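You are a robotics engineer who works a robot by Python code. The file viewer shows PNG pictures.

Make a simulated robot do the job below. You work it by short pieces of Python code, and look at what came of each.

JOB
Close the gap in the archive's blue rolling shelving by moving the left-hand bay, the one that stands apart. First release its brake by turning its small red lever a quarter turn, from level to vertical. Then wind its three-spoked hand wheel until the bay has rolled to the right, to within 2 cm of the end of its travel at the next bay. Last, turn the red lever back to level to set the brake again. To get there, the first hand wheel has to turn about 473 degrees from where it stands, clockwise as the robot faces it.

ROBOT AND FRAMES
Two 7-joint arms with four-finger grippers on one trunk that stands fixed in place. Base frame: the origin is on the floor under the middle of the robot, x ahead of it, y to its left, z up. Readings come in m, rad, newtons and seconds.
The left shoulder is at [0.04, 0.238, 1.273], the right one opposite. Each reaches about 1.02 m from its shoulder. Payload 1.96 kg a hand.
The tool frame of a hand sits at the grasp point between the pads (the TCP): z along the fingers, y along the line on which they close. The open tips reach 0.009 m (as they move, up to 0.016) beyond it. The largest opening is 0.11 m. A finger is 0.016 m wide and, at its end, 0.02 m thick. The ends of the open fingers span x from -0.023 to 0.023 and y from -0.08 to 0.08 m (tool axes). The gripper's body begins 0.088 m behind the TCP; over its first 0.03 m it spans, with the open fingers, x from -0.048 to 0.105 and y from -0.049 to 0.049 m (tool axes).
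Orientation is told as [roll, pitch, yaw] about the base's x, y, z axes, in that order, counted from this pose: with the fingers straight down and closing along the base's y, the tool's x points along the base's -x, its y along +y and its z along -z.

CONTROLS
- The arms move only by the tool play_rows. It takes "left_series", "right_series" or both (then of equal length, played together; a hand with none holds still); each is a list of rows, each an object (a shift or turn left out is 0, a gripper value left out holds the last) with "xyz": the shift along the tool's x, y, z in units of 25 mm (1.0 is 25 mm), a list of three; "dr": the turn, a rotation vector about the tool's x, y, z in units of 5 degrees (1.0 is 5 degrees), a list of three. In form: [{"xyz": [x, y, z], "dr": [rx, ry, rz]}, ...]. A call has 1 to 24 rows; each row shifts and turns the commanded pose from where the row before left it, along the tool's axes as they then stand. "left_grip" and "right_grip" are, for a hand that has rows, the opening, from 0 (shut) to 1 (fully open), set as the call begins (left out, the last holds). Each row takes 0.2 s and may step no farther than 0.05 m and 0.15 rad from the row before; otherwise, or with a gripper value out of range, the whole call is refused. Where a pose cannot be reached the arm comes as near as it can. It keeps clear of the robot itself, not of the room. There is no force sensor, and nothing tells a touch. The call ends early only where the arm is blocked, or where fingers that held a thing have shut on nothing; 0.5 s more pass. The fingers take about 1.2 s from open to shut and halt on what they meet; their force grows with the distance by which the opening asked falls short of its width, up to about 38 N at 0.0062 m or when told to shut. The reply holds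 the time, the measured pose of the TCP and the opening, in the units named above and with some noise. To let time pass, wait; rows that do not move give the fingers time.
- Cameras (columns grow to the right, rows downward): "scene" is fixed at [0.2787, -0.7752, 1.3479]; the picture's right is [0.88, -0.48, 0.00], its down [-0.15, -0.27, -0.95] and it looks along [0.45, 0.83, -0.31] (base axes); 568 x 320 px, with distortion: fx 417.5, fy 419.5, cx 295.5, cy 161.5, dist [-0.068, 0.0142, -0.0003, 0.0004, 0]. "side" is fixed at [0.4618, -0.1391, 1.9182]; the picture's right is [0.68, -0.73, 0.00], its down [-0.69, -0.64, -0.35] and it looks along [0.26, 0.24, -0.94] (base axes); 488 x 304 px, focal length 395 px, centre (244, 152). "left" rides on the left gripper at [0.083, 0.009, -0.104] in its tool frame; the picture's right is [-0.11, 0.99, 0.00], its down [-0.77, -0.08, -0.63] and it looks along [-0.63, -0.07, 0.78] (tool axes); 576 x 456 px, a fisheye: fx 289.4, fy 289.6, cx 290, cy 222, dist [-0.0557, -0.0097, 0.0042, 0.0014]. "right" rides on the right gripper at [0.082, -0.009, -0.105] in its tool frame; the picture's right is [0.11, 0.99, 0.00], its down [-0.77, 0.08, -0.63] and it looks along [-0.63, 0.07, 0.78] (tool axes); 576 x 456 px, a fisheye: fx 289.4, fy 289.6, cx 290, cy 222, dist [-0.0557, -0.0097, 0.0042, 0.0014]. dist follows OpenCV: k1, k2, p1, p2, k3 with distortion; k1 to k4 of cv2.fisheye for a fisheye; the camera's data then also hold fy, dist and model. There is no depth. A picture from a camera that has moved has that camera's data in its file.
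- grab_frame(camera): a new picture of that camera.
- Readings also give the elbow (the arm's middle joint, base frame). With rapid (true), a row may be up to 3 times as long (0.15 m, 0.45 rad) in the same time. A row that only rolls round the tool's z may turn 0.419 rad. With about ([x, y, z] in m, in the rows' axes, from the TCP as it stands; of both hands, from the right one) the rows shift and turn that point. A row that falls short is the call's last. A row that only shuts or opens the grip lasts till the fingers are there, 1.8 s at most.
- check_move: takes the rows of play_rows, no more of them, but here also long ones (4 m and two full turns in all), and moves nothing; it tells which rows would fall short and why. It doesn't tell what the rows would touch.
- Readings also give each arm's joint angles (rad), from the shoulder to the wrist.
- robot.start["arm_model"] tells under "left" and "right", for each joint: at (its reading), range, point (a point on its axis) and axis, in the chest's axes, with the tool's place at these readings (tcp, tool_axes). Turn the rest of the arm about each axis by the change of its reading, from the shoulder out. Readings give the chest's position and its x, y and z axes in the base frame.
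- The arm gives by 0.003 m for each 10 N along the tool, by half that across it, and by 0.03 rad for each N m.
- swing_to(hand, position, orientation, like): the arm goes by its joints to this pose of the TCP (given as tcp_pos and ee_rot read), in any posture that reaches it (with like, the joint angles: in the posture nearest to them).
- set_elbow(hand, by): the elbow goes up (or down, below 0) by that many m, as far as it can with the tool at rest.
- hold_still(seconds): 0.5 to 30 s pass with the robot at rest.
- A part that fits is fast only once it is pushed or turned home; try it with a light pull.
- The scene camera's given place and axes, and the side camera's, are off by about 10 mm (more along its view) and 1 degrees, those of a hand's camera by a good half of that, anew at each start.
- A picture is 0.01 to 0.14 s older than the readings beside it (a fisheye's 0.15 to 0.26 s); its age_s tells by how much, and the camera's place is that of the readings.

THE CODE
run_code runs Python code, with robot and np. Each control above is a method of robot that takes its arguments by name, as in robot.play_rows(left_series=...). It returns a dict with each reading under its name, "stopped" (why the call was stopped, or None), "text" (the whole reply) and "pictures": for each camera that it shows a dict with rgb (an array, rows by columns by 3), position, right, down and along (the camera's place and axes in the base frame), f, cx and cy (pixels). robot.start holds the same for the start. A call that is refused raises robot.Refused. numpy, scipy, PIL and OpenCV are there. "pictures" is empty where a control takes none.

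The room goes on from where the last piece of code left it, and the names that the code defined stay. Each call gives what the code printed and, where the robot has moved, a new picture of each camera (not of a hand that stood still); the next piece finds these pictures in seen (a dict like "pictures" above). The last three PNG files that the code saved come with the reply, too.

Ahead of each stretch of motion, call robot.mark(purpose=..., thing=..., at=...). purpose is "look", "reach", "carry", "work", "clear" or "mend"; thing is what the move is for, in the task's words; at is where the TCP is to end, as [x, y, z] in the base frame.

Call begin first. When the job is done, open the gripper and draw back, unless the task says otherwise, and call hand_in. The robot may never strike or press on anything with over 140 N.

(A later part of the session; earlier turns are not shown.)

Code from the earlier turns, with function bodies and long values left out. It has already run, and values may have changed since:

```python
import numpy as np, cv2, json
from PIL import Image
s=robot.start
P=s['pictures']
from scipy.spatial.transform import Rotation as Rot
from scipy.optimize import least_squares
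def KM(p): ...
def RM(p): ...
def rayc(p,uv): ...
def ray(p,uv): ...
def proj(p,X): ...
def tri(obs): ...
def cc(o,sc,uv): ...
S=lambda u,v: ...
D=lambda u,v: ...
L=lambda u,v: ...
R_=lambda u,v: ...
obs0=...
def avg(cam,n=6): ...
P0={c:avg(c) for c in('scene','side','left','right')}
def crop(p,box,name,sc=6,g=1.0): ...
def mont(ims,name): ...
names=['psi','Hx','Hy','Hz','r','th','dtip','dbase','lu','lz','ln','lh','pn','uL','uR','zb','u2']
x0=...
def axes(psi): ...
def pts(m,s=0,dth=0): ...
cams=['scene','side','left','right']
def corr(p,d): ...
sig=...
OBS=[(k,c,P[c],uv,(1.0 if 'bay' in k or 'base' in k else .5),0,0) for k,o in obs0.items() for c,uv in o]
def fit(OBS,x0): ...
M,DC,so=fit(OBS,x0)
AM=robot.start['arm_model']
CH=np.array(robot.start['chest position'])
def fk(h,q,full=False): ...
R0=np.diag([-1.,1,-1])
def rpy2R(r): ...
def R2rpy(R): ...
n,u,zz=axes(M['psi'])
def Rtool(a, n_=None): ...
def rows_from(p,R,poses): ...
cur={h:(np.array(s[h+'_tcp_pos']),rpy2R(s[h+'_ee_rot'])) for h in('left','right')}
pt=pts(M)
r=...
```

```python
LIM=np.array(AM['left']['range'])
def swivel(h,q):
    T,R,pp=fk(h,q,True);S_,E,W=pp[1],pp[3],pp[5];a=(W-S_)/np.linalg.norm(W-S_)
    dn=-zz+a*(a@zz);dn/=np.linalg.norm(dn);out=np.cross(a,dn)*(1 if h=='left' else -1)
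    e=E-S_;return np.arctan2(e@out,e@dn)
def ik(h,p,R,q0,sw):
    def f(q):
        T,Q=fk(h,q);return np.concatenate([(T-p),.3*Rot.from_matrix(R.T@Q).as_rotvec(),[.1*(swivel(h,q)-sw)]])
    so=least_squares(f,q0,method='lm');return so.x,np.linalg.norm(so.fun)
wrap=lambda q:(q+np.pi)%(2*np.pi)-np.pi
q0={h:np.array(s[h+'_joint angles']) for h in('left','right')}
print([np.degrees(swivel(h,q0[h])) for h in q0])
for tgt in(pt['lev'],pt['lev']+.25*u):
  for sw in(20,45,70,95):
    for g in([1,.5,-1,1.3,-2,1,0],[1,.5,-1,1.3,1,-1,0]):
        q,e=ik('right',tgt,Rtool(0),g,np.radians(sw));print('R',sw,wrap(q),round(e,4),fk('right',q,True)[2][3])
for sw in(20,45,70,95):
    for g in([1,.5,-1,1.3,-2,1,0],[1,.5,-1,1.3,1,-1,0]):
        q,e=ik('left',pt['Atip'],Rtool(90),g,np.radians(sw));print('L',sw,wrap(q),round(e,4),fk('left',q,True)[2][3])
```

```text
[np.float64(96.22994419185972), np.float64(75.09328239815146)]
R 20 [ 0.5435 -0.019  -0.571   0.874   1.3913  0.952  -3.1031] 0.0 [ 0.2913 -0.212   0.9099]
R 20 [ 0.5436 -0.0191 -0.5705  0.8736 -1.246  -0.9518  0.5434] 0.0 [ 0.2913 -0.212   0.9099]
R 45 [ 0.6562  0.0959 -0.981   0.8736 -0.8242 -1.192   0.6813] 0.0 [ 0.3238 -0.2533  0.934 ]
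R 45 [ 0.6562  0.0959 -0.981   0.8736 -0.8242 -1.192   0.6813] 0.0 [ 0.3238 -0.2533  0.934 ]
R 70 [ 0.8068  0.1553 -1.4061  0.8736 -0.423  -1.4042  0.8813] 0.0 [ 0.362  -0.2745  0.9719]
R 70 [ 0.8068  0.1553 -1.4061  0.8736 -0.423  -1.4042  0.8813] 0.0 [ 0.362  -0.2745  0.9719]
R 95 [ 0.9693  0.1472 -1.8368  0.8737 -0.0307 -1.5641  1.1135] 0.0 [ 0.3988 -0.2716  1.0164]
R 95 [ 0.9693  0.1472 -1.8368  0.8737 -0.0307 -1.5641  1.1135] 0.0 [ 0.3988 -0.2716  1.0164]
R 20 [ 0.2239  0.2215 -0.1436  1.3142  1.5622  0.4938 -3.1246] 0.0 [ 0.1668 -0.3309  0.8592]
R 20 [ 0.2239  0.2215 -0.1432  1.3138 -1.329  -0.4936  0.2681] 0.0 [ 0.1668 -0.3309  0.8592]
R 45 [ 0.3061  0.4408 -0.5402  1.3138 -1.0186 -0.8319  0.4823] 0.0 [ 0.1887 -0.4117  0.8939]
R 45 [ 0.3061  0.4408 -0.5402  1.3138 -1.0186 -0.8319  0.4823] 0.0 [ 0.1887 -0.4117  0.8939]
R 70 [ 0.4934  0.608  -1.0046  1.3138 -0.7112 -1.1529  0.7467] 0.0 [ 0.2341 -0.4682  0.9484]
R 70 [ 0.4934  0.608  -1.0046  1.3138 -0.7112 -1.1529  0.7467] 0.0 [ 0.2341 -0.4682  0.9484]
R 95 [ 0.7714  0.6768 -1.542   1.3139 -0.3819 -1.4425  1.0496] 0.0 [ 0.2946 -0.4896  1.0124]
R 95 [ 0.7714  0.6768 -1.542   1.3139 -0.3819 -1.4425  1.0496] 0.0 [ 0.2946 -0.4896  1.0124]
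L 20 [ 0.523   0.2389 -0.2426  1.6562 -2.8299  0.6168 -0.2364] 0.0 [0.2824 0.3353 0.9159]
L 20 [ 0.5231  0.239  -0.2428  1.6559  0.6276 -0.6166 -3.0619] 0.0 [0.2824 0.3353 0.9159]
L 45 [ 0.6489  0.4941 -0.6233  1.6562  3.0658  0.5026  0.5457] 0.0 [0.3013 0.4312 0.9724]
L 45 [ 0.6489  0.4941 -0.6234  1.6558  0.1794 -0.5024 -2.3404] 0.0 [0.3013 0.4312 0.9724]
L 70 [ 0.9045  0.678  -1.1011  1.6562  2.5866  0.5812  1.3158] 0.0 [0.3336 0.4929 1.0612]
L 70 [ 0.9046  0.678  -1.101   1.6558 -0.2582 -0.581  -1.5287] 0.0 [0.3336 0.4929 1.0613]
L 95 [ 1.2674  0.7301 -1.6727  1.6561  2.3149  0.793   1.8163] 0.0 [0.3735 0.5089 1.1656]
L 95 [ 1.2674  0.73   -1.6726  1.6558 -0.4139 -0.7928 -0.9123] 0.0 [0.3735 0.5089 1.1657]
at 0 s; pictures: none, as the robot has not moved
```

```python
H0=pt['hub']
def loc(X): d=np.array(X)-H0; return np.array([d@n,d@u,d[2]])
qR,e=ik('right',pt['lev']-.11*n,Rtool(0),[0.66,0.1,-0.98,0.87,-0.82,-1.19,0.68],np.radians(55));print(qR,e)
def show(h,qa,qb):
    Ta=fk(h,qa)[0];Tb=fk(h,qb)[0];d=(Tb-Ta)/np.linalg.norm(Tb-Ta)
    for t in np.linspace(0,1,11):
        T,R,pp=fk(h,qa+(qb-qa)*t,True);off=T-Ta-d*((T-Ta)@d)
        print(round(t,1),T,'loc',loc(T),'cam',loc(T+R@[.1,0,-.1]),'z',R[:,2],'off',round(np.linalg.norm(off),3))
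show('right',q0['right'],qR)
qL,e=ik('left',pt['Atip']-.08*n,Rtool(90),[.9,.68,-1.1,1.65,-.26,-.58,-1.5],np.radians(85));print(qL,e)
show('left',q0['left'],qL)
for sw in(70,90):
    q=qL
    for t in np.linspace(0,480,17):
        q,e=ik('left',pts(M,.245*t/473,np.radians(t))['Atip']+.035*n,Rtool(90),q,np.radians(sw));print(sw,t,q,round(e,4))
```

```text
[ 0.6016  0.219  -1.2627  1.2548 -0.4852 -1.6173  0.7407] 3.2850332100265504e-16
0.0 [ 0.3103 -0.1911  1.3358] loc [-0.4052  0.3734  0.2895] cam [-0.5013  0.4006  0.3896] z [-0.0015  0.0001 -1.    ] off 0.0
0.1 [ 0.3571 -0.1103  1.3182] loc [-0.3883  0.2816  0.2719] cam [-0.4671  0.3225  0.382 ] z [-0.0946  0.2886 -0.9528] off 0.08
0.2 [ 0.4002 -0.0287  1.3106] loc [-0.3752  0.1902  0.2643] cam [-0.4294  0.243   0.3838] z [-0.1883  0.5796 -0.7928] off 0.163
0.3 [0.4519 0.0419 1.3117] loc [-0.3502  0.1063  0.2654] cam [-0.3735  0.1716  0.3887] z [-0.2125  0.8216 -0.529 ] off 0.241
0.4 [0.5209 0.0912 1.3103] loc [-0.3019  0.0367  0.264 ] cam [-0.2929  0.1179  0.3794] z [-0.1151  0.9692 -0.2177] off 0.306
0.5 [0.6054 0.112  1.2898] loc [-0.2294 -0.0114  0.2435] cam [-0.1965  0.0894  0.3371] z [0.1099 0.9922 0.059 ] off 0.348
0.6 [0.6922 0.1022 1.2368] loc [-0.1443 -0.0314  0.1905] cam [-0.1064  0.0901  0.2523] z [0.4144 0.8809 0.2287] off 0.357
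0.7 [0.7605 0.0648 1.1479] loc [-0.0674 -0.0191  0.1016] cam [-0.0483  0.1178  0.1317] z [0.7142 0.6492 0.2618] off 0.324
0.8 [0.79   0.0077 1.0328] loc [-0.0204  0.0247 -0.0135] cam [-0.0391  0.1646 -0.005 ] z [0.9246 0.3329 0.1852] off 0.247
0.9 [ 0.7697 -0.0571  0.9117] loc [-0.0177  0.0926 -0.1346] cam [-0.0805  0.2193 -0.1344] z [ 0.9974 -0.0156  0.0705] off 0.133
1.0 [ 0.7025 -0.1163  0.807 ] loc [-0.061   0.1709 -0.2393] cam [-0.161   0.2709 -0.2393] z [ 0.9416 -0.3366  0.    ] off 0.0
[ 1.0097  0.871  -1.3757  1.9009 -0.3467 -0.7934 -1.1865] 4.917858901806179e-16
0.0 [0.4983 0.1713 1.2977] loc [-0.3501 -0.0311  0.2514] cam [-0.4465 -0.0039  0.3512] z [ 0.0014 -0.0006 -1.    ] off 0.0
0.1 [0.5152 0.1338 1.2595] loc [-0.3216 -0.0015  0.2132] cam [-0.4228  0.0067  0.3117] z [-0.0187 -0.2117 -0.9772] off 0.044
0.2 [0.5268 0.0935 1.2321] loc [-0.2972  0.0325  0.1857] cam [-0.4016  0.0243  0.2807] z [-0.0428 -0.4355 -0.8992] off 0.088
0.3 [0.5384 0.0566 1.2166] loc [-0.2738  0.0634  0.1702] cam [-0.3807  0.043   0.2605] z [-0.0478 -0.6454 -0.7623] off 0.126
0.4 [0.5549 0.0289 1.2107] loc [-0.2489  0.0839  0.1644] cam [-0.3578  0.056   0.2502] z [-0.0106 -0.8155 -0.5787] off 0.154
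0.5 [0.5797 0.0154 1.2092] loc [-0.221   0.0883  0.1629] cam [-0.3315  0.0573  0.2455] z [ 0.0832 -0.9237 -0.3739] off 0.168
0.6 [0.6128 0.0194 1.205 ] loc [-0.1912  0.0733  0.1587] cam [-0.3027  0.0431  0.2402] z [ 0.2339 -0.9552 -0.1811] off 0.168
0.7 [0.6506 0.0424 1.1911] loc [-0.1633  0.039   0.1448] cam [-0.2748  0.0126  0.2277] z [ 0.426  -0.9041 -0.0327] off 0.152
0.8 [0.6868 0.0834 1.1629] loc [-0.1431 -0.0118  0.1166] cam [-0.253  -0.0316  0.2033] z [ 0.6309 -0.7743  0.0488] off 0.12
0.9 [0.7135 0.1394 1.1192] loc [-0.1368 -0.0735  0.0729] cam [-0.2432 -0.0845  0.1655] z [ 0.8137 -0.5786  0.0562] off 0.069
1.0 [0.7234 0.206  1.063 ] loc [-0.1499 -0.1396  0.0167] cam [-0.2499 -0.1396  0.1167] z [ 0.9416 -0.3366  0.    ] off 0.0
70 0.0 [ 0.9601  0.6176 -1.1337  1.5344 -0.2948 -0.5299 -1.5011] 0.0
70 30.0 [ 1.0608  0.6025 -1.1624  1.6636 -0.0361 -0.7162 -1.6115] 0.0
70 60.0 [ 1.147   0.5175 -1.2125  1.7567  0.0982 -0.9498 -1.5876] 0.0
70 90.0 [ 1.1873  0.3789 -1.2761  1.7863  0.1345 -1.1632 -1.5043] 0.0
70 120.0 [ 1.1735  0.2304 -1.3561  1.7442  0.0869 -1.3008 -1.4026] 0.0
70 150.0 [ 1.1179  0.1155 -1.446   1.6444 -0.0237 -1.3429 -1.2958] 0.0
70 180.0 [ 1.0415  0.0571 -1.5233  1.5178 -0.1701 -1.3065 -1.1889] 0.0
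70 210.0 [ 0.9663  0.0588 -1.5626  1.4031 -0.328  -1.2221 -1.0928] 0.0
70 240.0 [ 0.9099  0.1128 -1.5505  1.3386 -0.4711 -1.1161 -1.0302] 0.0
70 270.0 [ 0.8826  0.2022 -1.4946  1.3485 -0.5585 -1.0093 -1.0296] 0.0
70 300.0 [ 0.8901  0.3004 -1.4212  1.4284 -0.5406 -0.9287 -1.1095] 0.0
70 330.0 [ 0.9372  0.3745 -1.3611  1.5479 -0.3987 -0.9154 -1.2488] 0.0
70 360.0 [ 1.0214  0.3926 -1.3324  1.6657 -0.1884 -0.9996 -1.3742] 0.0
70 390.0 [ 1.1208  0.3331 -1.333   1.7418  0.0043 -1.1627 -1.4246] 0.0
70 420.0 [ 1.1989  0.1993 -1.3528  1.7462  0.1281 -1.3441 -1.4043] 0.0
70 450.0 [ 1.2293  0.0248 -1.3932  1.6691  0.1633 -1.4769 -1.3458] 0.0
70 480.0 [ 1.2074 -0.1447 -1.46    1.5242  0.1165 -1.5249 -1.2692] 0.0
90 0.0 [ 1.2185  0.6643 -1.5666  1.5344 -0.4341 -0.6899 -0.9917] 0.0
90 30.0 [ 1.3341  0.6465 -1.5897  1.6636 -0.1614 -0.8169 -1.1365] 0.0
90 60.0 [ 1.4172  0.5551 -1.6099  1.7566  0.0424 -1.0183 -1.1765] 0.0
90 90.0 [ 1.4432  0.407  -1.6306  1.7863  0.1538 -1.231  -1.1359] 0.0
90 120.0 [ 1.4137  0.2437 -1.6725  1.7442  0.1746 -1.3919 -1.056 ] 0.0
90 150.0 [ 1.343   0.1105 -1.74    1.6444  0.1189 -1.4663 -0.9649] 0.0
90 180.0 [ 1.2509  0.0366 -1.8124  1.5178  0.0103 -1.4588 -0.8767] 0.0
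90 210.0 [ 1.1617  0.0311 -1.86    1.403  -0.1267 -1.3961 -0.8014] 0.0
90 240.0 [ 1.0985  0.087  -1.8631  1.3386 -0.2651 -1.3068 -0.7531] 0.0
90 270.0 [ 1.0761  0.1852 -1.8248  1.3485 -0.3679 -1.2129 -0.7504] 0.0
90 300.0 [ 1.0994  0.2955 -1.7694  1.4284 -0.3911 -1.1359 -0.8044] 0.0
90 330.0 [ 1.1668  0.3807 -1.7228  1.5479 -0.3074 -1.106  -0.9026] 0.0
90 360.0 [ 1.2663  0.4056 -1.6947  1.6657 -0.1367 -1.1516 -1.0038] 0.0
90 390.0 [ 1.3682  0.3487 -1.6761  1.7417  0.0604 -1.2713 -1.0616] 0.0
90 420.0 [ 1.4375  0.2143 -1.6617  1.7461  0.2217 -1.4246 -1.0625] 0.0
90 450.0 [ 1.4555  0.0342 -1.6663  1.6691  0.3075 -1.5522 -1.0242] 0.0
90 480.0 [ 1.4205 -0.1475 -1.7076  1.5242  0.3085 -1.6107 -0.9677] 0.0
at 0 s; pictures: none, as the robot has not moved
```

```python
def pathinfo(h,qa,qb):
    Ts=[fk(h,qa+(qb-qa)*t) for t in np.linspace(0,1,21)];T=np.array([a for a,b in Ts])
    d=(T[-1]-T[0]);d/=np.linalg.norm(d);off=T-T[0]-np.outer((T-T[0])@d,d)
    return T,np.linalg.norm(off,axis=1).max(),np.linalg.norm(np.diff(T,axis=0),axis=1).sum()
pre=pt['lev']-.11*n
out=[]
for dn in(-.2,-.27,-.34):
  for du in(.17,.27,.37):
    for dz in(-.24,-.14,-.04):
      for sw in(25,40,55,75):
        tg=H0+dn*n+du*u+dz*zz
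        q,e=ik('right',tg,Rtool(0),qR,np.radians(sw))
        if e>1e-4 or (q<LIM[:,0]+.1).any() or (q>LIM[:,1]-.1).any() or q[5]>-.3: continue
        T,off,Ln=pathinfo('right',q0['right'],q)
        out.append((round(Ln+np.linalg.norm(tg-pre),3),round(off,3),dn,du,dz,sw,round(max(loc(x)[0] for x in T),3),round(T[:,1].max(),3),q))
out.sort(key=lambda a:a[0])
for o in out[:25]: print(*o)
print(np.linalg.norm(pre-cur['right'][0]))
```

```text
1.094 0.296 -0.2 0.27 -0.14 25 -0.165 0.084 [ 0.1044  0.3039 -0.8218  1.9938 -0.7586 -1.4953  0.1624]
1.095 0.298 -0.2 0.27 -0.14 40 -0.159 0.082 [ 0.2702  0.4175 -1.0586  1.9938 -0.5549 -1.7839  0.3831]
1.102 0.316 -0.2 0.17 -0.14 25 -0.159 0.124 [ 0.2765  0.1596 -0.989   1.8023 -0.695  -1.6686  0.2582]
1.11 0.303 -0.2 0.27 -0.14 55 -0.151 0.084 [ 0.4688  0.4891 -1.3239  1.9939 -0.2972 -2.084   0.6541]
1.111 0.319 -0.2 0.17 -0.14 40 -0.152 0.124 [ 0.44    0.2413 -1.2123  1.8023 -0.4385 -1.9502  0.485 ]
1.113 0.292 -0.27 0.27 -0.14 25 -0.219 0.093 [ 0.0921  0.3462 -1.0148  2.0809 -0.7353 -1.7407  0.2816]
1.127 0.282 -0.2 0.27 -0.04 40 -0.177 0.079 [ 0.3612  0.4064 -1.0181  2.2162 -0.3762 -1.9327  0.2002]
1.129 0.296 -0.27 0.27 -0.14 40 -0.211 0.093 [ 0.2855  0.4293 -1.2606  2.0809 -0.483  -2.069   0.5286]
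1.13 0.271 -0.2 0.37 -0.14 40 -0.164 0.042 [ 0.0065  0.5261 -0.7583  2.124  -0.7039 -1.4755  0.252 ]
1.13 0.276 -0.2 0.37 -0.14 55 -0.157 0.04 [ 0.1937  0.6514 -1.0324  2.124  -0.5272 -1.7659  0.487 ]
1.132 0.325 -0.2 0.17 -0.14 55 -0.145 0.128 [ 0.6208  0.2841 -1.45    1.8024 -0.1236 -2.2424  0.7756]
1.133 0.28 -0.2 0.27 -0.04 25 -0.183 0.081 [ 0.1907  0.2803 -0.7961  2.2162 -0.5651 -1.6365 -0.0671]
1.133 0.31 -0.27 0.17 -0.14 25 -0.212 0.136 [ 0.2571  0.1718 -1.1509  1.886  -0.6446 -1.8975  0.356 ]
1.135 0.279 -0.27 0.27 -0.04 25 -0.243 0.091 [ 0.173   0.304  -0.9892  2.3123 -0.5907 -1.8616  0.041 ]
1.136 0.289 -0.2 0.27 -0.04 55 -0.172 0.08 [ 0.5675  0.491  -1.2722  2.2163 -0.1112 -2.2518  0.5287]
1.139 0.27 -0.27 0.37 -0.14 40 -0.217 0.05 [-0.001   0.5804 -0.968   2.2155 -0.7023 -1.7311  0.3885]
1.14 0.308 -0.2 0.17 -0.04 25 -0.178 0.121 [ 0.3512  0.1318 -0.9536  2.013  -0.5496 -1.7841  0.0436]
1.14 0.269 -0.27 0.37 -0.14 25 -0.224 0.054 [-0.1757  0.4442 -0.7176  2.2155 -0.8728 -1.4189  0.1819]
1.141 0.247 -0.2 0.37 -0.04 55 -0.176 0.037 [ 0.2959  0.6713 -0.9957  2.3611 -0.3139 -1.9275  0.3273]
1.143 0.27 -0.2 0.37 -0.14 25 -0.166 0.048 [-0.1262  0.3663 -0.5309  2.124  -0.836  -1.1934  0.0399]
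1.145 0.31 -0.2 0.17 -0.04 40 -0.172 0.12 [ 0.5224  0.227  -1.1611  2.0131 -0.2942 -2.0853  0.3167]
1.145 0.283 -0.27 0.27 -0.04 40 -0.236 0.091 [ 0.3708  0.3983 -1.2167  2.3123 -0.3416 -2.2136  0.3389]
1.146 0.325 -0.2 0.27 -0.24 25 -0.134 0.086 [ 0.0728  0.2849 -0.847   1.7184 -0.9316 -1.4153  0.4251]
1.149 0.326 -0.2 0.27 -0.24 40 -0.13 0.085 [ 0.2244  0.3833 -1.0931  1.7184 -0.6989 -1.6847  0.5984]
1.149 0.24 -0.2 0.37 -0.04 40 -0.181 0.038 [ 0.1025  0.5342 -0.7288  2.3611 -0.4686 -1.6402  0.044 ]
0.6606747852735567
at 0 s; pictures: none, as the robot has not moved
```

```python
from scipy.optimize import minimize
from scipy.spatial.transform import Slerp
def rotlen(h,qa,qb):
    Rs=[fk(h,qa+(qb-qa)*t)[1] for t in np.linspace(0,1,9)]
    return sum(np.linalg.norm(Rot.from_matrix(a.T@b).as_rotvec()) for a,b in zip(Rs,Rs[1:]))
def cost(q):
    T,off,Ln=pathinfo('right',q0['right'],q);Q=fk('right',q)[1]
    rl=rotlen('right',q0['right'],q)+np.linalg.norm(Rot.from_matrix(Q.T@Rtool(0)).as_rotvec())
    return Ln+np.linalg.norm(T[-1]-pre)+.08*rl+.05*(np.linalg.norm(q-q0['right'])+np.linalg.norm(q-qR))+20*max(0,off-.13)**2+50*max(0,max(loc(x)[0] for x in T)+.22)**2
bd=[(a+.2,b-.15) for a,b in LIM];bd[5]=(-2.5,-.55)
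for g in([.3,.5,-.8,1.9,-1,-.6,0],[.6,.7,-1,2.1,-1.2,-.6,.5]):
    so2=minimize(cost,g,bounds=bd,method='SLSQP',options=dict(maxiter=60));q=so2.x
    print(q,so2.fun,np.degrees(swivel('right',q)),pathinfo('right',q0['right'],q)[1:],rotlen('right',q0['right'],q),np.linalg.norm(Rot.from_matrix(fk('right',q)[1].T@Rtool(0)).as_rotvec()))
show('right',q0['right'],q);qmid=q
print(np.linalg.norm(Rot.from_matrix(cur['right'][1].T@Rtool(0)).as_rotvec()))
q=qR
LT=np.array([[.499+a,.171+b,1.288] for a in(-.023,.023) for b in(-.08,.08)])
for t in np.linspace(0,480,17):
    q,e=ik('right',pts(M,.245*t/473,np.radians(t))['Btip']+.035*n,Rtool(90),q,np.radians(45));T,Q,pp=fk('right',q,True)
    seg=[pp[3]+(pp[5]-pp[3])*a for a in np.linspace(0,1,10)]+[pp[5]+(T-pp[5])*a for a in np.linspace(0,1,10)]
    print(t,q,round(e,4),pp[3],round(min(np.linalg.norm(LT-x,axis=1).min() for x in seg),3))
```

```text
[ 1.2471  0.9966 -1.892   2.1614 -1.2863 -0.55   -0.421 ] 1.3884056617460616 105.05293721820733 (np.float64(0.0960885451129188), np.float64(0.4395202919131284)) 2.452288760736231 1.940846815811711
[ 1.2478  0.9963 -1.8928  2.1616 -1.2856 -0.55   -0.4289] 1.388403842311307 105.07175417967665 (np.float64(0.09604979217422549), np.float64(0.43947070837753804)) 2.4470446080531354 1.9460169042245719
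0.0 [ 0.3103 -0.1911  1.3358] loc [-0.4052  0.3734  0.2895] cam [-0.5013  0.4006  0.3896] z [-0.0015  0.0001 -1.    ] off 0.0
0.1 [ 0.3488 -0.158   1.3008] loc [-0.38    0.3293  0.2545] cam [-0.472   0.3625  0.3566] z [-0.0099  0.1544 -0.988 ] off 0.023
0.2 [ 0.3809 -0.1248  1.2664] loc [-0.361   0.2872  0.2201] cam [-0.4469  0.3256  0.3257] z [-0.0253  0.3184 -0.9476] off 0.045
0.3 [ 0.4079 -0.0938  1.2341] loc [-0.346   0.2489  0.1878] cam [-0.4238  0.292   0.2978] z [-0.0365  0.482  -0.8754] off 0.065
0.4 [ 0.4316 -0.0674  1.2047] loc [-0.3326  0.2161  0.1584] cam [-0.4004  0.2641  0.2728] z [-0.0322  0.6343 -0.7724] off 0.082
0.5 [ 0.4535 -0.048   1.1777] loc [-0.3185  0.1904  0.1314] cam [-0.3749  0.2441  0.2494] z [-0.0027  0.7646 -0.6446] off 0.093
0.6 [ 0.4743 -0.0376  1.1521] loc [-0.3024  0.1737  0.1058] cam [-0.3469  0.2343  0.2256] z [ 0.0577  0.8633 -0.5014] off 0.096
0.7 [ 0.4936 -0.0378  1.1267] loc [-0.2842  0.1674  0.0804] cam [-0.3176  0.2366  0.1992] z [ 0.149   0.9232 -0.3543] off 0.089
0.8 [ 0.5099 -0.0495  1.1003] loc [-0.265   0.1728  0.054 ] cam [-0.2895  0.2519  0.1687] z [ 0.2657  0.9399 -0.2143] off 0.071
0.9 [ 0.5209 -0.0724  1.0724] loc [-0.2469  0.1907  0.0261] cam [-0.2663  0.2804  0.1337] z [ 0.3973  0.9133 -0.0895] off 0.041
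1.0 [ 0.5239 -0.1055  1.0434] loc [-0.2329  0.2209 -0.0029] cam [-0.2517  0.3208  0.0954] z [0.5307 0.8474 0.0161] off 0.0
1.9451403594739076
0.0 [ 0.9241  0.0924 -0.9787  1.6635 -0.0684 -1.8781 -1.4417] 0.0 [ 0.4037 -0.2518  1.0216] 0.143
30.0 [ 0.7954  0.2161 -0.9642  1.7659 -0.1428 -1.8018 -1.4325] 0.0 [ 0.3649 -0.3067  0.9808] 0.219
60.0 [ 0.685   0.2665 -0.9737  1.7273 -0.2741 -1.6854 -1.3699] 0.0 [ 0.3279 -0.3285  0.9495] 0.294
90.0 [ 0.6382  0.2364 -1.0182  1.5781 -0.3961 -1.6035 -1.2569] 0.0 [ 0.3131 -0.3146  0.9335] 0.35
120.0 [ 0.6578  0.1424 -1.081   1.3713 -0.4643 -1.5731 -1.1366] 0.0 [ 0.3215 -0.2722  0.9335] 0.382
150.0 [ 0.7171  0.0178 -1.1299  1.1697 -0.4758 -1.5689 -1.059 ] 0.0 [ 0.3407 -0.2163  0.9493] 0.382
180.0 [ 0.7911 -0.0894 -1.1461  1.0473 -0.4426 -1.5806 -1.0548] 0.0 [ 0.36   -0.1688  0.9756] 0.348
210.0 [ 0.861  -0.1334 -1.1296  1.0698 -0.3684 -1.6267 -1.1278] 0.0 [ 0.3778 -0.1498  1.0014] 0.296
240.0 [ 0.9139 -0.1028 -1.0886  1.2313 -0.2625 -1.7139 -1.2468] 0.0 [ 0.3945 -0.1638  1.0191] 0.232
270.0 [ 0.9413 -0.0135 -1.0295  1.4678 -0.1434 -1.8188 -1.3693] 0.0 [ 0.4063 -0.204   1.0274] 0.162
300.0 [ 0.9319  0.1178 -0.9568  1.7183 -0.032  -1.9034 -1.4684] 0.0 [ 0.4056 -0.2635  1.0253] 0.135
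330.0 [ 0.8673  0.2746 -0.8713  1.9347  0.0374 -1.9173 -1.5402] 0.0 [ 0.3827 -0.334   1.0102] 0.186
360.0 [ 0.7302  0.4251 -0.7709  2.0736  0.0173 -1.8145 -1.596 ] 0.0 [ 0.3318 -0.3998  0.9823] 0.267
390.0 [ 0.5418  0.5209 -0.6712  2.104  -0.1065 -1.6139 -1.624 ] 0.0 [ 0.2643 -0.4407  0.9496] 0.345
420.0 [ 0.3886  0.5405 -0.6281  2.03   -0.2908 -1.4179 -1.5808] 0.0 [ 0.2112 -0.4493  0.9237] 0.408
450.0 [ 0.3394  0.5073 -0.6797  1.892  -0.463  -1.3252 -1.4597] 0.0 [ 0.1953 -0.4351  0.9083] 0.446
480.0 [ 0.3839  0.4436 -0.7954  1.7431 -0.5518 -1.3488 -1.3248] 0.0 [ 0.2138 -0.4069  0.9026] 0.456
at 0 s; pictures: none, as the robot has not moved
```

```python
res_={}
for sw in(35,50,65):
    so2=minimize(lambda q:cost(q)+2*(swivel('right',q)-np.radians(sw))**2,[.3,.5,-.8,1.9,-1,-.6,0],bounds=bd,method='SLSQP',options=dict(maxiter=60));q=so2.x;res_[sw]=q
    print(q,so2.fun,np.degrees(swivel('right',q)),pathinfo('right',q0['right'],q)[1:],rotlen('right',q0['right'],q),np.linalg.norm(Rot.from_matrix(fk('right',q)[1].T@Rtool(0)).as_rotvec()),fk('right',q)[0],fk('right',q)[1][:,2],fk('right',q,True)[2][3])
qmid=res_[50];show('right',q0['right'],qmid)
def jac(h,q):
    T,R=fk(h,q);J=np.zeros((6,7))
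    for i in range(7):
        d=np.zeros(7);d[i]=1e-5;T2,R2=fk(h,q+d);J[:3,i]=(T2-T)/1e-5;J[3:,i]=Rot.from_matrix(R2@R.T).as_rotvec()/1e-5
    return J
def follow(h,q,poses):
    qs=[]
    for p,R in poses:
        for _ in range(5):
            T,Q=fk(h,q);e=np.r_[p-T,Rot.from_matrix(R@Q.T).as_rotvec()];q=q+np.linalg.pinv(jac(h,q))@e
        qs.append(q)
    return qs
def line(p,R,q,Q,N):
    w=Rot.from_matrix(R.T@Q).as_rotvec()
    return [(p+(q-p)*t,R@Rot.from_rotvec(w*t).as_matrix()) for t in np.linspace(0,1,N+1)[1:]]
for q in follow('right',qmid,line(*fk('right',qmid),pre,Rtool(0),12)): print(q,np.degrees(swivel('right',q)))
```

```text
[ 0.1784  0.4566 -0.9317  2.1348 -1.5698 -0.55   -0.3507] 1.5312171072149459 37.663069266091746 (np.float64(0.13965983180314415), np.float64(0.5145481418670036)) 3.1990568129387493 1.199338584694036 [ 0.4699 -0.0034  1.0461] [0.7185 0.508  0.475 ] [ 0.1309 -0.4096  0.875 ]
[ 0.3195  0.5893 -0.9944  2.109  -1.4795 -0.55   -0.3368] 1.4845348110081968 52.43653781535296 (np.float64(0.13732196221458493), np.float64(0.5071719661876894)) 3.092383726522105 1.2992180121284156 [ 0.5032 -0.0292  1.0439] [0.6952 0.5816 0.4224] [ 0.1764 -0.4612  0.9157]
[ 0.4757  0.7308 -1.1094  2.0881 -1.3812 -0.55   -0.325 ] 1.4435537770806826 67.01717317797826 (np.float64(0.13328064764103784), np.float64(0.5035233654424482)) 2.987318067849036 1.4019459778538808 [ 0.5302 -0.0589  1.0355] [0.6829 0.6521 0.3292] [ 0.212  -0.5116  0.9702]
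0.0 [ 0.3103 -0.1911  1.3358] loc [-0.4052  0.3734  0.2895] cam [-0.5013  0.4006  0.3896] z [-0.0015  0.0001 -1.    ] off 0.0
0.1 [ 0.3501 -0.1402  1.2962] loc [-0.3849  0.3121  0.2499] cam [-0.4716  0.3538  0.3535] z [-0.0355  0.2104 -0.977 ] off 0.026
0.2 [ 0.3787 -0.0875  1.2612] loc [-0.3756  0.2528  0.2149] cam [-0.4502  0.3073  0.322 ] z [-0.0855  0.4291 -0.8992] off 0.054
0.3 [ 0.4001 -0.0376  1.2332] loc [-0.3723  0.1987  0.1869] cam [-0.4324  0.2649  0.2965] z [-0.1292  0.6351 -0.7616] off 0.085
0.4 [0.4183 0.0048 1.2121] loc [-0.3694  0.1526  0.1658] cam [-0.4135  0.23    0.2756] z [-0.1429  0.8084 -0.5711] off 0.112
0.5 [0.437  0.0359 1.1955] loc [-0.3623  0.117   0.1492] cam [-0.3901  0.2058  0.2557] z [-0.108  0.932 -0.346] off 0.131
0.6 [0.4574 0.0528 1.179 ] loc [-0.3488  0.0942  0.1327] cam [-0.362   0.1947  0.2314] z [-0.0155  0.9935 -0.1125] off 0.137
0.7 [0.4786 0.0541 1.1582] loc [-0.3293  0.0858  0.1119] cam [-0.3321  0.1981  0.1978] z [0.131  0.9863 0.1006] off 0.129
0.8 [0.4969 0.0397 1.1293] loc [-0.3072  0.0933  0.083 ] cam [-0.3062  0.2165  0.1524] z [0.3156 0.91   0.2689] off 0.103
0.9 [0.5071 0.011  1.0908] loc [-0.2879  0.1169  0.0445] cam [-0.2915  0.2487  0.0956] z [0.5132 0.771  0.377 ] off 0.06
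1.0 [ 0.5032 -0.0292  1.0439] loc [-0.278   0.156  -0.0024] cam [-0.2946  0.2924  0.0312] z [0.6952 0.5816 0.4224] off 0.0
[ 0.2837  0.5428 -0.9676  2.0444 -1.5044 -0.6159 -0.2409] 48.82886916784131
[ 0.2542  0.4936 -0.9389  1.9792 -1.5114 -0.6771 -0.159 ] 45.05424818949628
[ 0.2302  0.4418 -0.9075  1.9136 -1.5068 -0.7319 -0.0873] 41.12127759389708
[ 0.2114  0.3879 -0.8733  1.8474 -1.4939 -0.7803 -0.0234] 37.09104502091868
[ 0.1981  0.3325 -0.8366  1.7807 -1.4749 -0.8224  0.0342] 33.031563367440754
[ 0.1903  0.2763 -0.7975  1.713  -1.4513 -0.859   0.0865] 29.004085595610178
[ 0.1884  0.2198 -0.7563  1.644  -1.4239 -0.8904  0.1342] 25.059287960740864
[ 0.1926  0.1636 -0.7128  1.5733 -1.3935 -0.9173  0.1781] 21.237176528355665
[ 0.2032  0.1083 -0.6671  1.5    -1.3608 -0.9404  0.2189] 17.5687747315815
[ 0.2206  0.0546 -0.6191  1.4234 -1.3263 -0.9602  0.2574] 14.07885676909363
[ 0.2453  0.003  -0.5688  1.3422 -1.2905 -0.9771  0.2948] 10.789483657307045
[ 0.278  -0.0456 -0.5163  1.2547 -1.2541 -0.9917  0.3324] 7.724493089814834
at 0 s; pictures: none, as the robot has not moved
```

```python
so2=minimize(lambda q:cost(q)+2*(swivel('right',q)-np.radians(85))**2,res_[65],bounds=bd,method='SLSQP',options=dict(maxiter=60));qmid=so2.x
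print(qmid);show('right',q0['right'],qmid)
tips=np.array([[a,b,.01] for a in(-.023,.023) for b in(-.08,.08)]+[[.12,0,-.1]])
for t in np.linspace(0,1,11):
    T,R=fk('right',q0['right']+(qmid-q0['right'])*t);W=T+tips@R.T
    print(round(t,1),round(min(np.linalg.norm(LT-x,axis=1).min() for x in W),3),round(max(loc(x)[0] for x in W),3))
for q in follow('right',qmid,line(*fk('right',qmid),pre,Rtool(0),12)):
    T,R=fk('right',q);W=T+tips@R.T;print(q,round(np.degrees(swivel('right',q))),round(np.linalg.norm(W-pt['Ctip'],axis=1).min(),3))
```

```text
[ 0.774   0.9063 -1.4018  2.1124 -1.3027 -0.55   -0.354 ]
0.0 [ 0.3103 -0.1911  1.3358] loc [-0.4052  0.3734  0.2895] cam [-0.5013  0.4006  0.3896] z [-0.0015  0.0001 -1.    ] off 0.0
0.1 [ 0.3491 -0.1524  1.3   ] loc [-0.3817  0.3238  0.2537] cam [-0.4706  0.3606  0.3572] z [-0.0267  0.1883 -0.9818] off 0.025
0.2 [ 0.3806 -0.1127  1.2668] loc [-0.3654  0.2759  0.2205] cam [-0.4452  0.3209  0.3282] z [-0.0583  0.383  -0.9219] off 0.052
0.3 [ 0.4072 -0.0756  1.2376] loc [-0.3528  0.232   0.1913] cam [-0.4214  0.2845  0.3032] z [-0.0804  0.5695 -0.818 ] off 0.077
0.4 [ 0.4315 -0.0443  1.2123] loc [-0.3405  0.1943  0.166 ] cam [-0.3961  0.2543  0.2813] z [-0.0772  0.7334 -0.6754] off 0.099
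0.5 [ 0.4554 -0.0217  1.1895] loc [-0.3256  0.165   0.1432] cam [-0.3673  0.2333  0.2598] z [-0.0372  0.8615 -0.5063] off 0.113
0.6 [ 0.4795 -0.0102  1.1666] loc [-0.3068  0.1461  0.1203] cam [-0.335   0.2237  0.2351] z [ 0.0446  0.9438 -0.3274] off 0.116
0.7 [ 0.5026 -0.0112  1.1411] loc [-0.2847  0.1392  0.0948] cam [-0.3015  0.2275  0.204 ] z [ 0.1649  0.9738 -0.1564] off 0.108
0.8 [ 0.5222 -0.0251  1.1111] loc [-0.2615  0.1458  0.0647] cam [-0.271   0.2452  0.1649] z [ 0.3131  0.9497 -0.0083] off 0.085
0.9 [ 0.5348 -0.0513  1.0759] loc [-0.2409  0.1662  0.0296] cam [-0.2486  0.2764  0.1179] z [0.473  0.8745 0.1075] off 0.049
1.0 [ 0.5365 -0.0879  1.0368] loc [-0.2269  0.2    -0.0095] cam [-0.2391  0.3193  0.0655] z [0.6264 0.7562 0.189 ] off 0.0
0.0 0.249 -0.361
0.1 0.191 -0.345
0.2 0.144 -0.341
0.3 0.109 -0.322
0.4 0.08 -0.295
0.5 0.083 -0.265
0.6 0.103 -0.234
0.7 0.149 -0.205
0.8 0.185 -0.18
0.9 0.207 -0.159
1.0 0.244 -0.145
[ 0.6966  0.8523 -1.3628  2.0556 -1.2916 -0.6556 -0.2759] 83 0.176
[ 0.6271  0.7933 -1.3208  1.9956 -1.2736 -0.7514 -0.2011] 79 0.165
[ 0.5652  0.7298 -1.2757  1.933  -1.2514 -0.8369 -0.1288] 74 0.157
[ 0.511   0.6628 -1.2279  1.868  -1.2261 -0.9124 -0.0585] 69 0.153
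[ 0.4645  0.5927 -1.1777  1.8008 -1.1988 -0.9784  0.01  ] 64 0.152
[ 0.4259  0.5203 -1.1257  1.7315 -1.1697 -1.0354  0.0768] 58 0.151
[ 0.3955  0.4464 -1.0721  1.66   -1.1393 -1.0844  0.1417] 52 0.13
[ 0.3734  0.3716 -1.0171  1.586  -1.1076 -1.1261  0.2051] 46 0.111
[ 0.3597  0.2967 -0.9606  1.5093 -1.0746 -1.1611  0.2669] 41 0.096
[ 0.3549  0.2226 -0.9026  1.4292 -1.0403 -1.19    0.3275] 35 0.088
[ 0.3592  0.1501 -0.8429  1.3448 -1.0048 -1.2133  0.3873] 30 0.089
[ 0.3732  0.0801 -0.7815  1.2547 -0.9681 -1.2311  0.4469] 25 0.099
at 0 s; pictures: none, as the robot has not moved
```

```python
def pose_of(r,h='right'): return np.array(r[h+'_tcp_pos']),rpy2R(r[h+'_ee_rot'])
def rep(r):
    print(r['stopped'],'t',r['time_s'],r['right_tcp_pos'],r['right_ee_rot'],'w',r['right_grip_width'],r['right_joint angles'],r['right_elbow'])
Tm,Rm=fk('right',qmid);pre=pt['lev']-.10*n
robot.mark(purpose='reach',thing='red brake lever',at=pre.tolist())
r=robot.swing_to(hand='right',position=Tm.tolist(),orientation=R2rpy(Rm).tolist(),like=qmid.tolist());rep(r)
cmd=(Tm,Rm)
if r['stopped'] is None and np.abs(np.array(r['right_joint angles'])-qmid).max()<.5:
    poses=line(*cmd,pre,Rtool(0),12);rows=rows_from(*cmd,poses)
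    c=robot.check_move(right_series=rows);print(c['text'])
    if 'every row' in c['text']:
        r=robot.play_rows(right_series=rows,right_grip=.42);rep(r);cmd=poses[-1];print(cmd,pose_of(r))
```

```text
Traceback (most recent call last):
  File "code13", line 7, in <module>
    r=robot.swing_to(hand='right',position=Tm.tolist(),orientation=R2rpy(Rm).tolist(),like=qmid.tolist());rep(r)
Refused: it found no way there; nothing moved
at 0 s; pictures: scene, side
```

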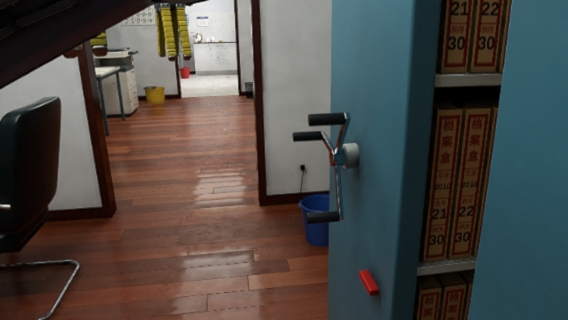

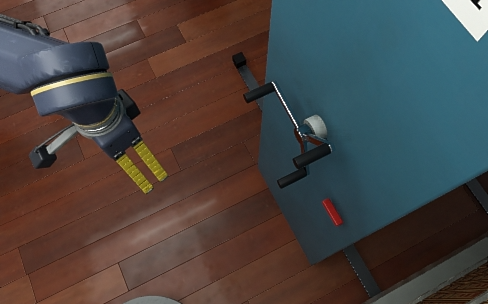

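```python
print(Tm,R2rpy(Rm))
print(robot.check_move(right_series=rows_from(*cur['right'],[(Tm,Rm)]))['text'])
poses=[fk('right',q0['right']+(qmid-q0['right'])*t) for t in np.linspace(0,1,17)[1:]]
print(robot.check_move(right_series=rows_from(*cur['right'],poses))['text'])
for a in(90,-90):
    print(robot.check_move(right_series=rows_from(*cur['right'],poses+[(pre,Rtool(0)),(pt['lev'],Rtool(0)),(pt['lev'],Rtool(a))]))['text'])
```

```text
[ 0.5365 -0.0879  1.0368] [-2.1525  1.2197  1.8966]
every row is in reach
every row is in reach
every row is in reach
every row is in reach
at 0 s; pictures: scene, side
```

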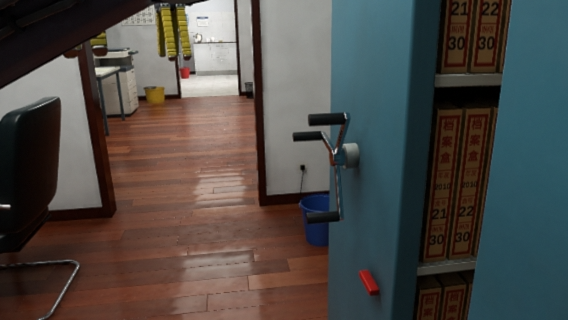

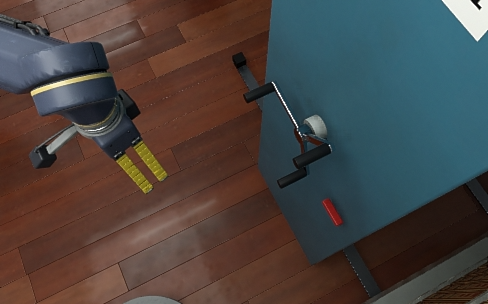

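```python
p_s,R_s=cur['right'];Rg=Rtool(0)
wd=Rot.from_matrix(R_s.T@Rg).as_rotvec()
def Rdir(t): return R_s@Rot.from_rotvec(wd*t).as_matrix()
tm=.58
dev=Rot.from_matrix(Rm@Rdir(tm).T).as_rotvec();print(dev,Tm-(p_s+(pre-p_s)*tm))
def curve(k,t):
    b=np.sin(np.pi*t)
    return p_s+(pre-p_s)*t+b*np.array([-.01,.02,0]),Rot.from_rotvec(dev*k*b).as_matrix()@Rdir(t)
def resample(f,N,wr=.15,wp=.045):
    ts=np.linspace(0,1,400);ps=[f(t) for t in ts]
    d=[max(np.linalg.norm(b[0]-a[0])/wp,np.linalg.norm(Rot.from_matrix(a[1].T@b[1]).as_rotvec())/wr) for a,b in zip(ps,ps[1:])]
    c=np.r_[0,np.cumsum(d)];return [f(t) for t in np.interp(np.linspace(0,c[-1],N+1)[1:],c,ts)],c[-1]
for k in(.3,.45,.6,.7,.8,.9,1.0):
    poses,c=resample(lambda t:curve(k,t),20)
    tx=robot.check_move(right_series=rows_from(p_s,R_s,poses+[(pt['lev'],Rg),(pt['lev'],Rtool(95)),(pt['lev'],Rg),(pt['lev'],Rtool(-95))]))['text']
    print(k,round(c,1),tx)
    qs=follow('right',q0['right'],resample(lambda t:curve(k,t),60)[0]);print('   ',qs[-1],np.abs(np.diff(qs,axis=0)).max(0))
```

```text
[-1.7419 -0.8921  1.4457] [-0.0076  0.0613  0.008 ]
0.3 18.9 right hand would fall short: row 8, 9, 10, 12, 13, 14, 15, 16, 17, 18, 19, 20, 21, 22, 23, 24 (row 8: joint 4 at its end (1 is at the shoulder); short by 0.025 m and 0.14 rad; another posture of the arm reaches the last pose)
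    [ 1.3215 -0.2267 -2.9538  1.2284 -3.282   1.9617 -2.4647] [0.0341 0.0386 0.0577 0.0712 0.046  0.0393 0.0287]
0.45 21.3 right hand would fall short: row 6, 7, 8, 9, 10, 11, 12, 13, 14, 15, 16, 17, 18, 19, 20, 21, 22, 23, 24 (row 6: joint 4 at its end (1 is at the shoulder); short by 0.005 m and 0.035 rad; another posture of the arm reaches the last pose)
    [ 1.3243 -0.2423 -2.9803  1.2284 -3.25    1.9474 -2.4397] [0.0441 0.0485 0.074  0.0769 0.0508 0.0516 0.0334]
0.6 23.9 right hand would fall short: row 6, 7, 8, 9, 10, 11, 12, 13, 14, 15, 16, 17, 18, 19, 20, 21, 22, 23, 24 (row 6: joint 4 at its end (1 is at the shoulder); short by 0.02 m and 0.175 rad; another posture of the arm reaches the last pose)
    [ 1.3266 -0.2569 -3.0048  1.2284 -3.2203  1.9337 -2.4166] [0.0744 0.0597 0.1005 0.0707 0.0573 0.0573 0.0383]
0.7 26.4 right hand would fall short: row 5, 6, 7, 8, 9, 10, 11, 12, 13, 14, 15, 16, 17, 18, 19, 20, 21, 22, 23, 24 (row 5: joint 4 at its end (1 is at the shoulder); short by 0.01 m and 0.105 rad; another posture of the arm reaches the last pose)
    [ 1.328  -0.2679 -3.0234  1.2284 -3.198   1.9231 -2.3992] [0.0992 0.0695 0.1225 0.0658 0.064  0.0591 0.0424]
0.8 29.2 right hand would fall short: row 5, 6, 7, 8, 9, 10, 11, 12, 13, 14, 15, 16, 17, 18, 19, 20, 21, 22, 23, 24 (row 5: joint 4 at its end (1 is at the shoulder); short by 0.018 m and 0.209 rad; another posture of the arm reaches the last pose)
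    [ 1.3299 -0.2851 -3.0523  1.2284 -3.1633  1.9061 -2.3724] [0.1184 0.0806 0.1492 0.0754 0.0723 0.0685 0.0468]
0.9 32.0 right hand would fall short: row 4, 5, 6, 7, 8, 9, 10, 11, 12, 13, 14, 15, 16, 17, 18, 19, 20, 21, 22, 23, 24 (row 4: joint 4 at its end (1 is at the shoulder); short by 0.005 m and 0.07 rad; another posture of the arm reaches the last pose)
    [ 1.3319 -0.3157 -3.1041  1.2283 -3.1016  1.8745 -2.3249] [0.1442 0.0926 0.1808 0.0853 0.0817 0.0753 0.0514]
1.0 35.0 right hand would fall short: row 4, 5, 6, 7, 8, 9, 10, 11, 12, 13, 14, 15, 16, 17, 18, 19, 20, 21, 22, 23, 24 (row 4: joint 4 at its end (1 is at the shoulder); short by 0.01 m and 0.14 rad; another posture of the arm reaches the last pose)
    [ 1.332  -0.3595 -3.1788  1.2283 -3.0141  1.8265 -2.2583] [0.1729 0.1055 0.2172 0.0909 0.0922 0.073  0.056 ]
at 0 s; pictures: scene, side
```

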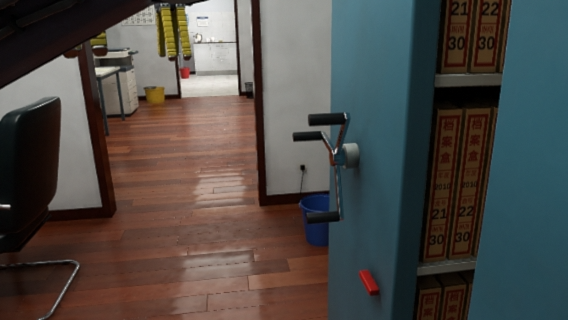

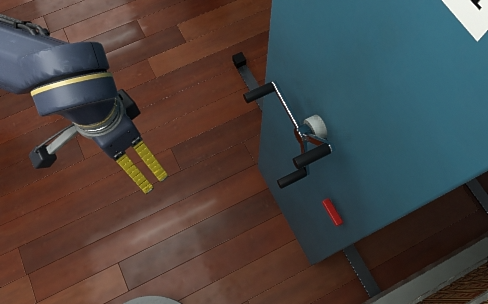

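```python
qE,e=ik('right',pre,Rg,qR,np.radians(40));print(qE)
from scipy.interpolate import CubicSpline
from scipy.spatial.transform import RotationSpline
qa=q0['right']
def mk(kind):
    if kind=='joint':
        cs=CubicSpline([0,.6,1],[qa,qmid,qE]);return lambda t:fk('right',cs(t))
    if kind=='cart':
        cs=CubicSpline([0,.6,1],[p_s,Tm,pre]);rs=RotationSpline([0,.6,1],Rot.from_matrix([R_s,Rm,Rg]));return lambda t:(cs(t),rs(t).as_matrix())
for kind in('joint','cart'):
    f=mk(kind);poses,c=resample(f,20)
    tx=robot.check_move(right_series=rows_from(p_s,R_s,poses+[(pt['lev'],Rg),(pt['lev'],Rtool(95)),(pt['lev'],Rg),(pt['lev'],Rtool(-95))]))['text']
    print(kind,round(c,1),tx)
    poses,c=resample(f,32);print(robot.check_move(right_series=rows_from(p_s,R_s,poses[:24]))['text'])
    qs=follow('right',qa,poses)
    for (T,R),q in list(zip(poses,qs))[1::2]:
        W=T+tips@R.T;print(T,R[:,2],q,round(min(np.linalg.norm(LT-x,axis=1).min() for x in W),3),round(min(np.linalg.norm(W-pt[k],axis=1).min() for k in('Btip','Ctip')),3))
```

```text
[ 0.4877  0.1568 -1.0015  1.2279 -0.7446 -1.4003  0.5779]
joint 29.7 every row is in reach
every row is in reach
[ 0.3536 -0.167   1.2686] [-0.0077  0.1933 -0.9811] [ 1.7262  0.7582 -0.9974  2.32   -1.7912  2.2085 -2.0501] 0.202 0.358
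[ 0.3789 -0.1365  1.2051] [-0.031   0.4152 -0.9092] [ 1.4359  0.7922 -0.9104  2.355  -1.8435  1.954  -1.8537] 0.18 0.307
[ 0.3896 -0.1088  1.162 ] [-0.0449  0.6053 -0.7947] [ 1.1768  0.8058 -0.8166  2.3733 -1.869   1.7264 -1.6755] 0.169 0.279
[ 0.3965 -0.0861  1.1342] [-0.0334  0.7574 -0.6521] [ 0.9447  0.8    -0.721   2.3782 -1.8808  1.5226 -1.5113] 0.164 0.259
[ 0.4055 -0.0696  1.1163] [ 0.01    0.8691 -0.4945] [ 0.7357  0.7744 -0.6254  2.3712 -1.8872  1.3407 -1.3582] 0.168 0.242
[ 0.4194 -0.0598  1.1039] [ 0.086   0.9387 -0.3338] [ 0.5491  0.7275 -0.5315  2.3523 -1.8929  1.1802 -1.2149] 0.182 0.226
[ 0.4391 -0.057   1.0928] [ 0.1914  0.9649 -0.1799] [ 0.3862  0.658  -0.441   2.3208 -1.8994  1.0397 -1.0823] 0.207 0.212
[ 0.4647 -0.061   1.08  ] [ 0.3192  0.9468 -0.0404] [ 0.2499  0.5655 -0.356   2.2747 -1.9053  0.9159 -0.9629] 0.24 0.193
[ 0.4955 -0.0709  1.0632] [0.4603 0.8842 0.0792] [ 0.1428  0.4512 -0.2776  2.2116 -1.9053  0.8031 -0.8613] 0.235 0.183
[ 0.5304 -0.0852  1.041 ] [0.6034 0.7779 0.1755] [ 0.0675  0.318  -0.2051  2.1283 -1.8896  0.6939 -0.7855] 0.241 0.193
[ 0.5681 -0.1017  1.0132] [0.7361 0.6307 0.2457] [ 0.0258  0.1707 -0.1361  2.0224 -1.8408  0.5808 -0.7489] 0.263 0.172
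[ 0.6069 -0.1175  0.9805] [0.8467 0.4488 0.2857] [ 0.0181  0.0138 -0.064   1.8934 -1.7303  0.4637 -0.7791] 0.299 0.16
[ 0.6443 -0.1299  0.9437] [0.9261 0.2433 0.2885] [ 0.0437 -0.1649  0.0411  1.7439 -1.5357  0.3788 -0.9284] 0.347 0.15
[ 0.677  -0.1365  0.9029] [0.9691 0.0302 0.2449] [ 0.1134 -0.3831  0.236   1.5793 -1.3395  0.3825 -1.1715] 0.393 0.115
[ 0.7009 -0.1343  0.8574] [ 0.9741 -0.1703  0.1485] [ 0.2428 -0.5844  0.5148  1.4057 -1.175   0.4275 -1.4288] 0.442 0.099
[ 0.7119 -0.1197  0.807 ] [ 0.9416 -0.3366  0.    ] [ 0.4202 -0.7228  0.849   1.2277 -1.001   0.4806 -1.6937] 0.491 0.102
cart 29.0 every row is in reach
every row is in reach
[ 0.3325 -0.1718  1.308 ] [-0.0955  0.1895 -0.9772] [ 1.78    0.7399 -0.953   2.2535 -1.6783  2.2831 -1.9905] 0.216 0.386
[ 0.3529 -0.1556  1.2807] [-0.15    0.3809 -0.9123] [ 1.5807  0.7755 -0.8541  2.2483 -1.6481  2.1078 -1.7816] 0.195 0.348
[ 0.3736 -0.1412  1.2529] [-0.1615  0.5623 -0.811 ] [ 1.376   0.8123 -0.7582  2.2539 -1.6306  1.9135 -1.5947] 0.176 0.309
[ 0.3947 -0.1285  1.2247] [-0.1299  0.7209 -0.6807] [ 1.1613  0.8417 -0.6636  2.2655 -1.6261  1.7034 -1.4252] 0.166 0.273
[ 0.4163 -0.1175  1.1959] [-0.0585  0.8459 -0.5302] [ 0.9379  0.8527 -0.5717  2.277  -1.6369  1.4834 -1.2688] 0.173 0.24
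[ 0.4385 -0.1081  1.1664] [ 0.0468  0.9282 -0.3691] [ 0.7149  0.8339 -0.4866  2.2817 -1.6663  1.2639 -1.1225] 0.193 0.213
[ 0.4614 -0.1005  1.136 ] [ 0.1778  0.962  -0.2074] [ 0.5071  0.7759 -0.414   2.2728 -1.7158  1.0574 -0.9861] 0.22 0.196
[ 0.4852 -0.0945  1.1046] [ 0.3245  0.9443 -0.055 ] [ 0.3284  0.6763 -0.3566  2.2445 -1.7774  0.8728 -0.8645] 0.233 0.18
[ 0.5099 -0.0903  1.0719] [0.4761 0.8758 0.0788] [ 0.1856  0.5396 -0.3103  2.1927 -1.8309  0.7113 -0.7698] 0.232 0.179
[ 0.5357 -0.0879  1.0379] [0.6219 0.7607 0.186 ] [ 0.0802  0.3771 -0.2687  2.1154 -1.8437  0.5658 -0.7201] 0.244 0.191
[ 0.5627 -0.0876  1.0023] [0.7517 0.6062 0.2598] [ 0.0124  0.2059 -0.228   2.0128 -1.7713  0.4249 -0.742 ] 0.264 0.164
[ 0.5909 -0.0894  0.9652] [0.8573 0.4223 0.2944] [-0.0212  0.0235 -0.1666  1.8881 -1.5646  0.3147 -0.8993] 0.294 0.147
[ 0.6202 -0.0935  0.9269] [0.9324 0.2216 0.2855] [-0.02   -0.2182 -0.0119  1.7454 -1.3553  0.3326 -1.1523] 0.335 0.146
[ 0.6502 -0.1     0.8876] [0.9726 0.0183 0.2317] [ 0.0463 -0.4488  0.2064  1.5879 -1.2172  0.3886 -1.3586] 0.382 0.106
[ 0.6809 -0.1087  0.8475] [ 0.9757 -0.1727  0.1347] [ 0.1891 -0.6191  0.4772  1.4166 -1.0831  0.4302 -1.541 ] 0.433 0.082
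[ 0.7119 -0.1197  0.807 ] [ 0.9416 -0.3366 -0.    ] [ 0.4008 -0.7093  0.8021  1.2277 -0.9257  0.4586 -1.7307] 0.491 0.102
at 0 s; pictures: scene, side
```

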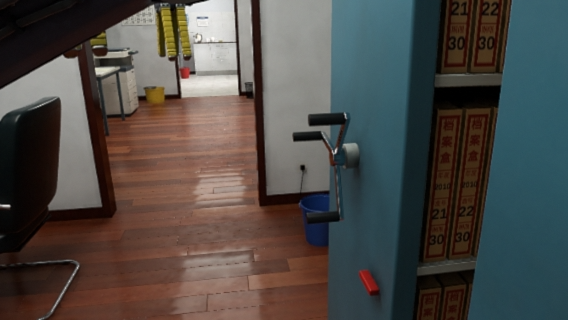

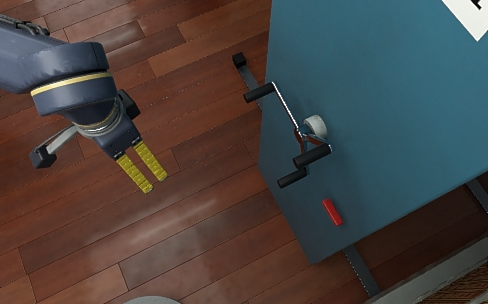

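```python
for kind in('joint','cart'):
    f=mk(kind);poses,c=resample(f,16)
    for sg in(1,-1):
        tx=robot.check_move(right_series=rows_from(p_s,R_s,poses+[(pre,Rtool(sg*a)) for a in(100,120,140,160,180,200,220,240)]))['text']
        print(kind,sg,tx)
```

```text
joint 1 every row is in reach
joint -1 right hand would fall short: row 20, 21, 22, 23, 24 (row 20: joint 7 at its end (1 is at the shoulder); short by 0.0 m and 0.087 rad; another posture of the arm reaches the last pose)
cart 1 right hand would fall short: row 16 (row 16: the arm would meet the robot's body; short by 0.009 m and 0.052 rad; another posture of the arm reaches the last pose)
cart -1 right hand would fall short: row 16, 20, 21, 22, 23, 24 (row 16: the arm would meet the robot's body; short by 0.009 m and 0.052 rad; another posture of the arm reaches the last pose)
at 0 s; pictures: scene, side
```

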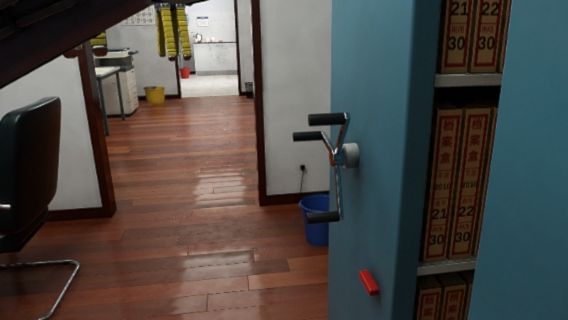

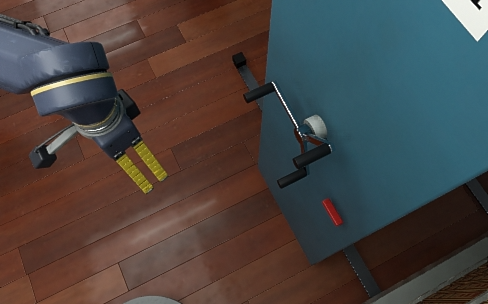

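```python
cands={'sw85':qmid,'sw105':np.array([1.2471,0.9966,-1.892,2.1614,-1.2863,-0.55,-0.421])}
for nm,q5,q7 in(('a',-.9,-.4),('b',-.5,-.6)):
    so2=minimize(lambda q:cost(q)+2*(swivel('right',q)-np.radians(85))**2+2*(q[4]-q5)**2,qmid,bounds=bd,method='SLSQP',options=dict(maxiter=40));cands[nm]=so2.x
F={}
for nm,qm in cands.items():
    cs=CubicSpline([0,.6,1],[qa,qm,qE]);f=(lambda cs:lambda t:fk('right',cs(t)))(cs);F[nm]=f
    poses,c=resample(f,22)
    tx=robot.check_move(right_series=rows_from(p_s,R_s,poses+[(pre,Rtool(-100)),(pre,Rtool(-175))]))['text']
    qs=follow('right',qa,resample(f,60)[0])
    print(nm,qm,round(c,1),tx,'\n   ',qs[-1],round(np.degrees(swivel('right',qs[-1]))),np.abs(np.diff(qs,axis=0)).max().round(2))
```

```text
sw85 [ 0.774   0.9063 -1.4018  2.1124 -1.3027 -0.55   -0.354 ] 29.7 right hand would fall short: row 24 (row 24: joint 7 at its end (1 is at the shoulder); short by 0.0 m and 0.332 rad; another posture of the arm reaches the last pose) 
    [ 0.4229 -0.7246  0.8553  1.2277 -1.0107  0.4837 -1.6891] -75 0.09
sw105 [ 1.2471  0.9966 -1.892   2.1614 -1.2863 -0.55   -0.421 ] 30.2 right hand would fall short: row 24 (row 24: the arm would meet the robot's body; short by 0.0 m and 0.332 rad; another posture of the arm reaches the last pose) 
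    [ 0.4115 -0.7169  0.8281  1.2277 -0.9683  0.4707 -1.7093] -74 0.08
a [ 0.787   0.9234 -1.4014  2.1657 -0.9159 -0.55   -0.3871] 30.0 right hand would fall short: row 24 (row 24: joint 7 at its end (1 is at the shoulder); short by 0.0 m and 0.332 rad; another posture of the arm reaches the last pose) 
    [ 0.2204 -0.3403  0.0041  1.228  -1.9805 -0.5374  0.3729] -27 0.1
b [ 0.8202  0.9607 -1.3882  2.2447 -0.5311 -0.55   -0.4871] 30.9 right hand would fall short: row 24 (row 24: joint 7 at its end (1 is at the shoulder); short by 0.0 m and 0.332 rad; another posture of the arm reaches the last pose) 
    [ 0.2534 -0.5191  0.3294  1.2281 -2.7482 -0.3678  0.8092] -47 0.13
at 0 s; pictures: scene, side
```

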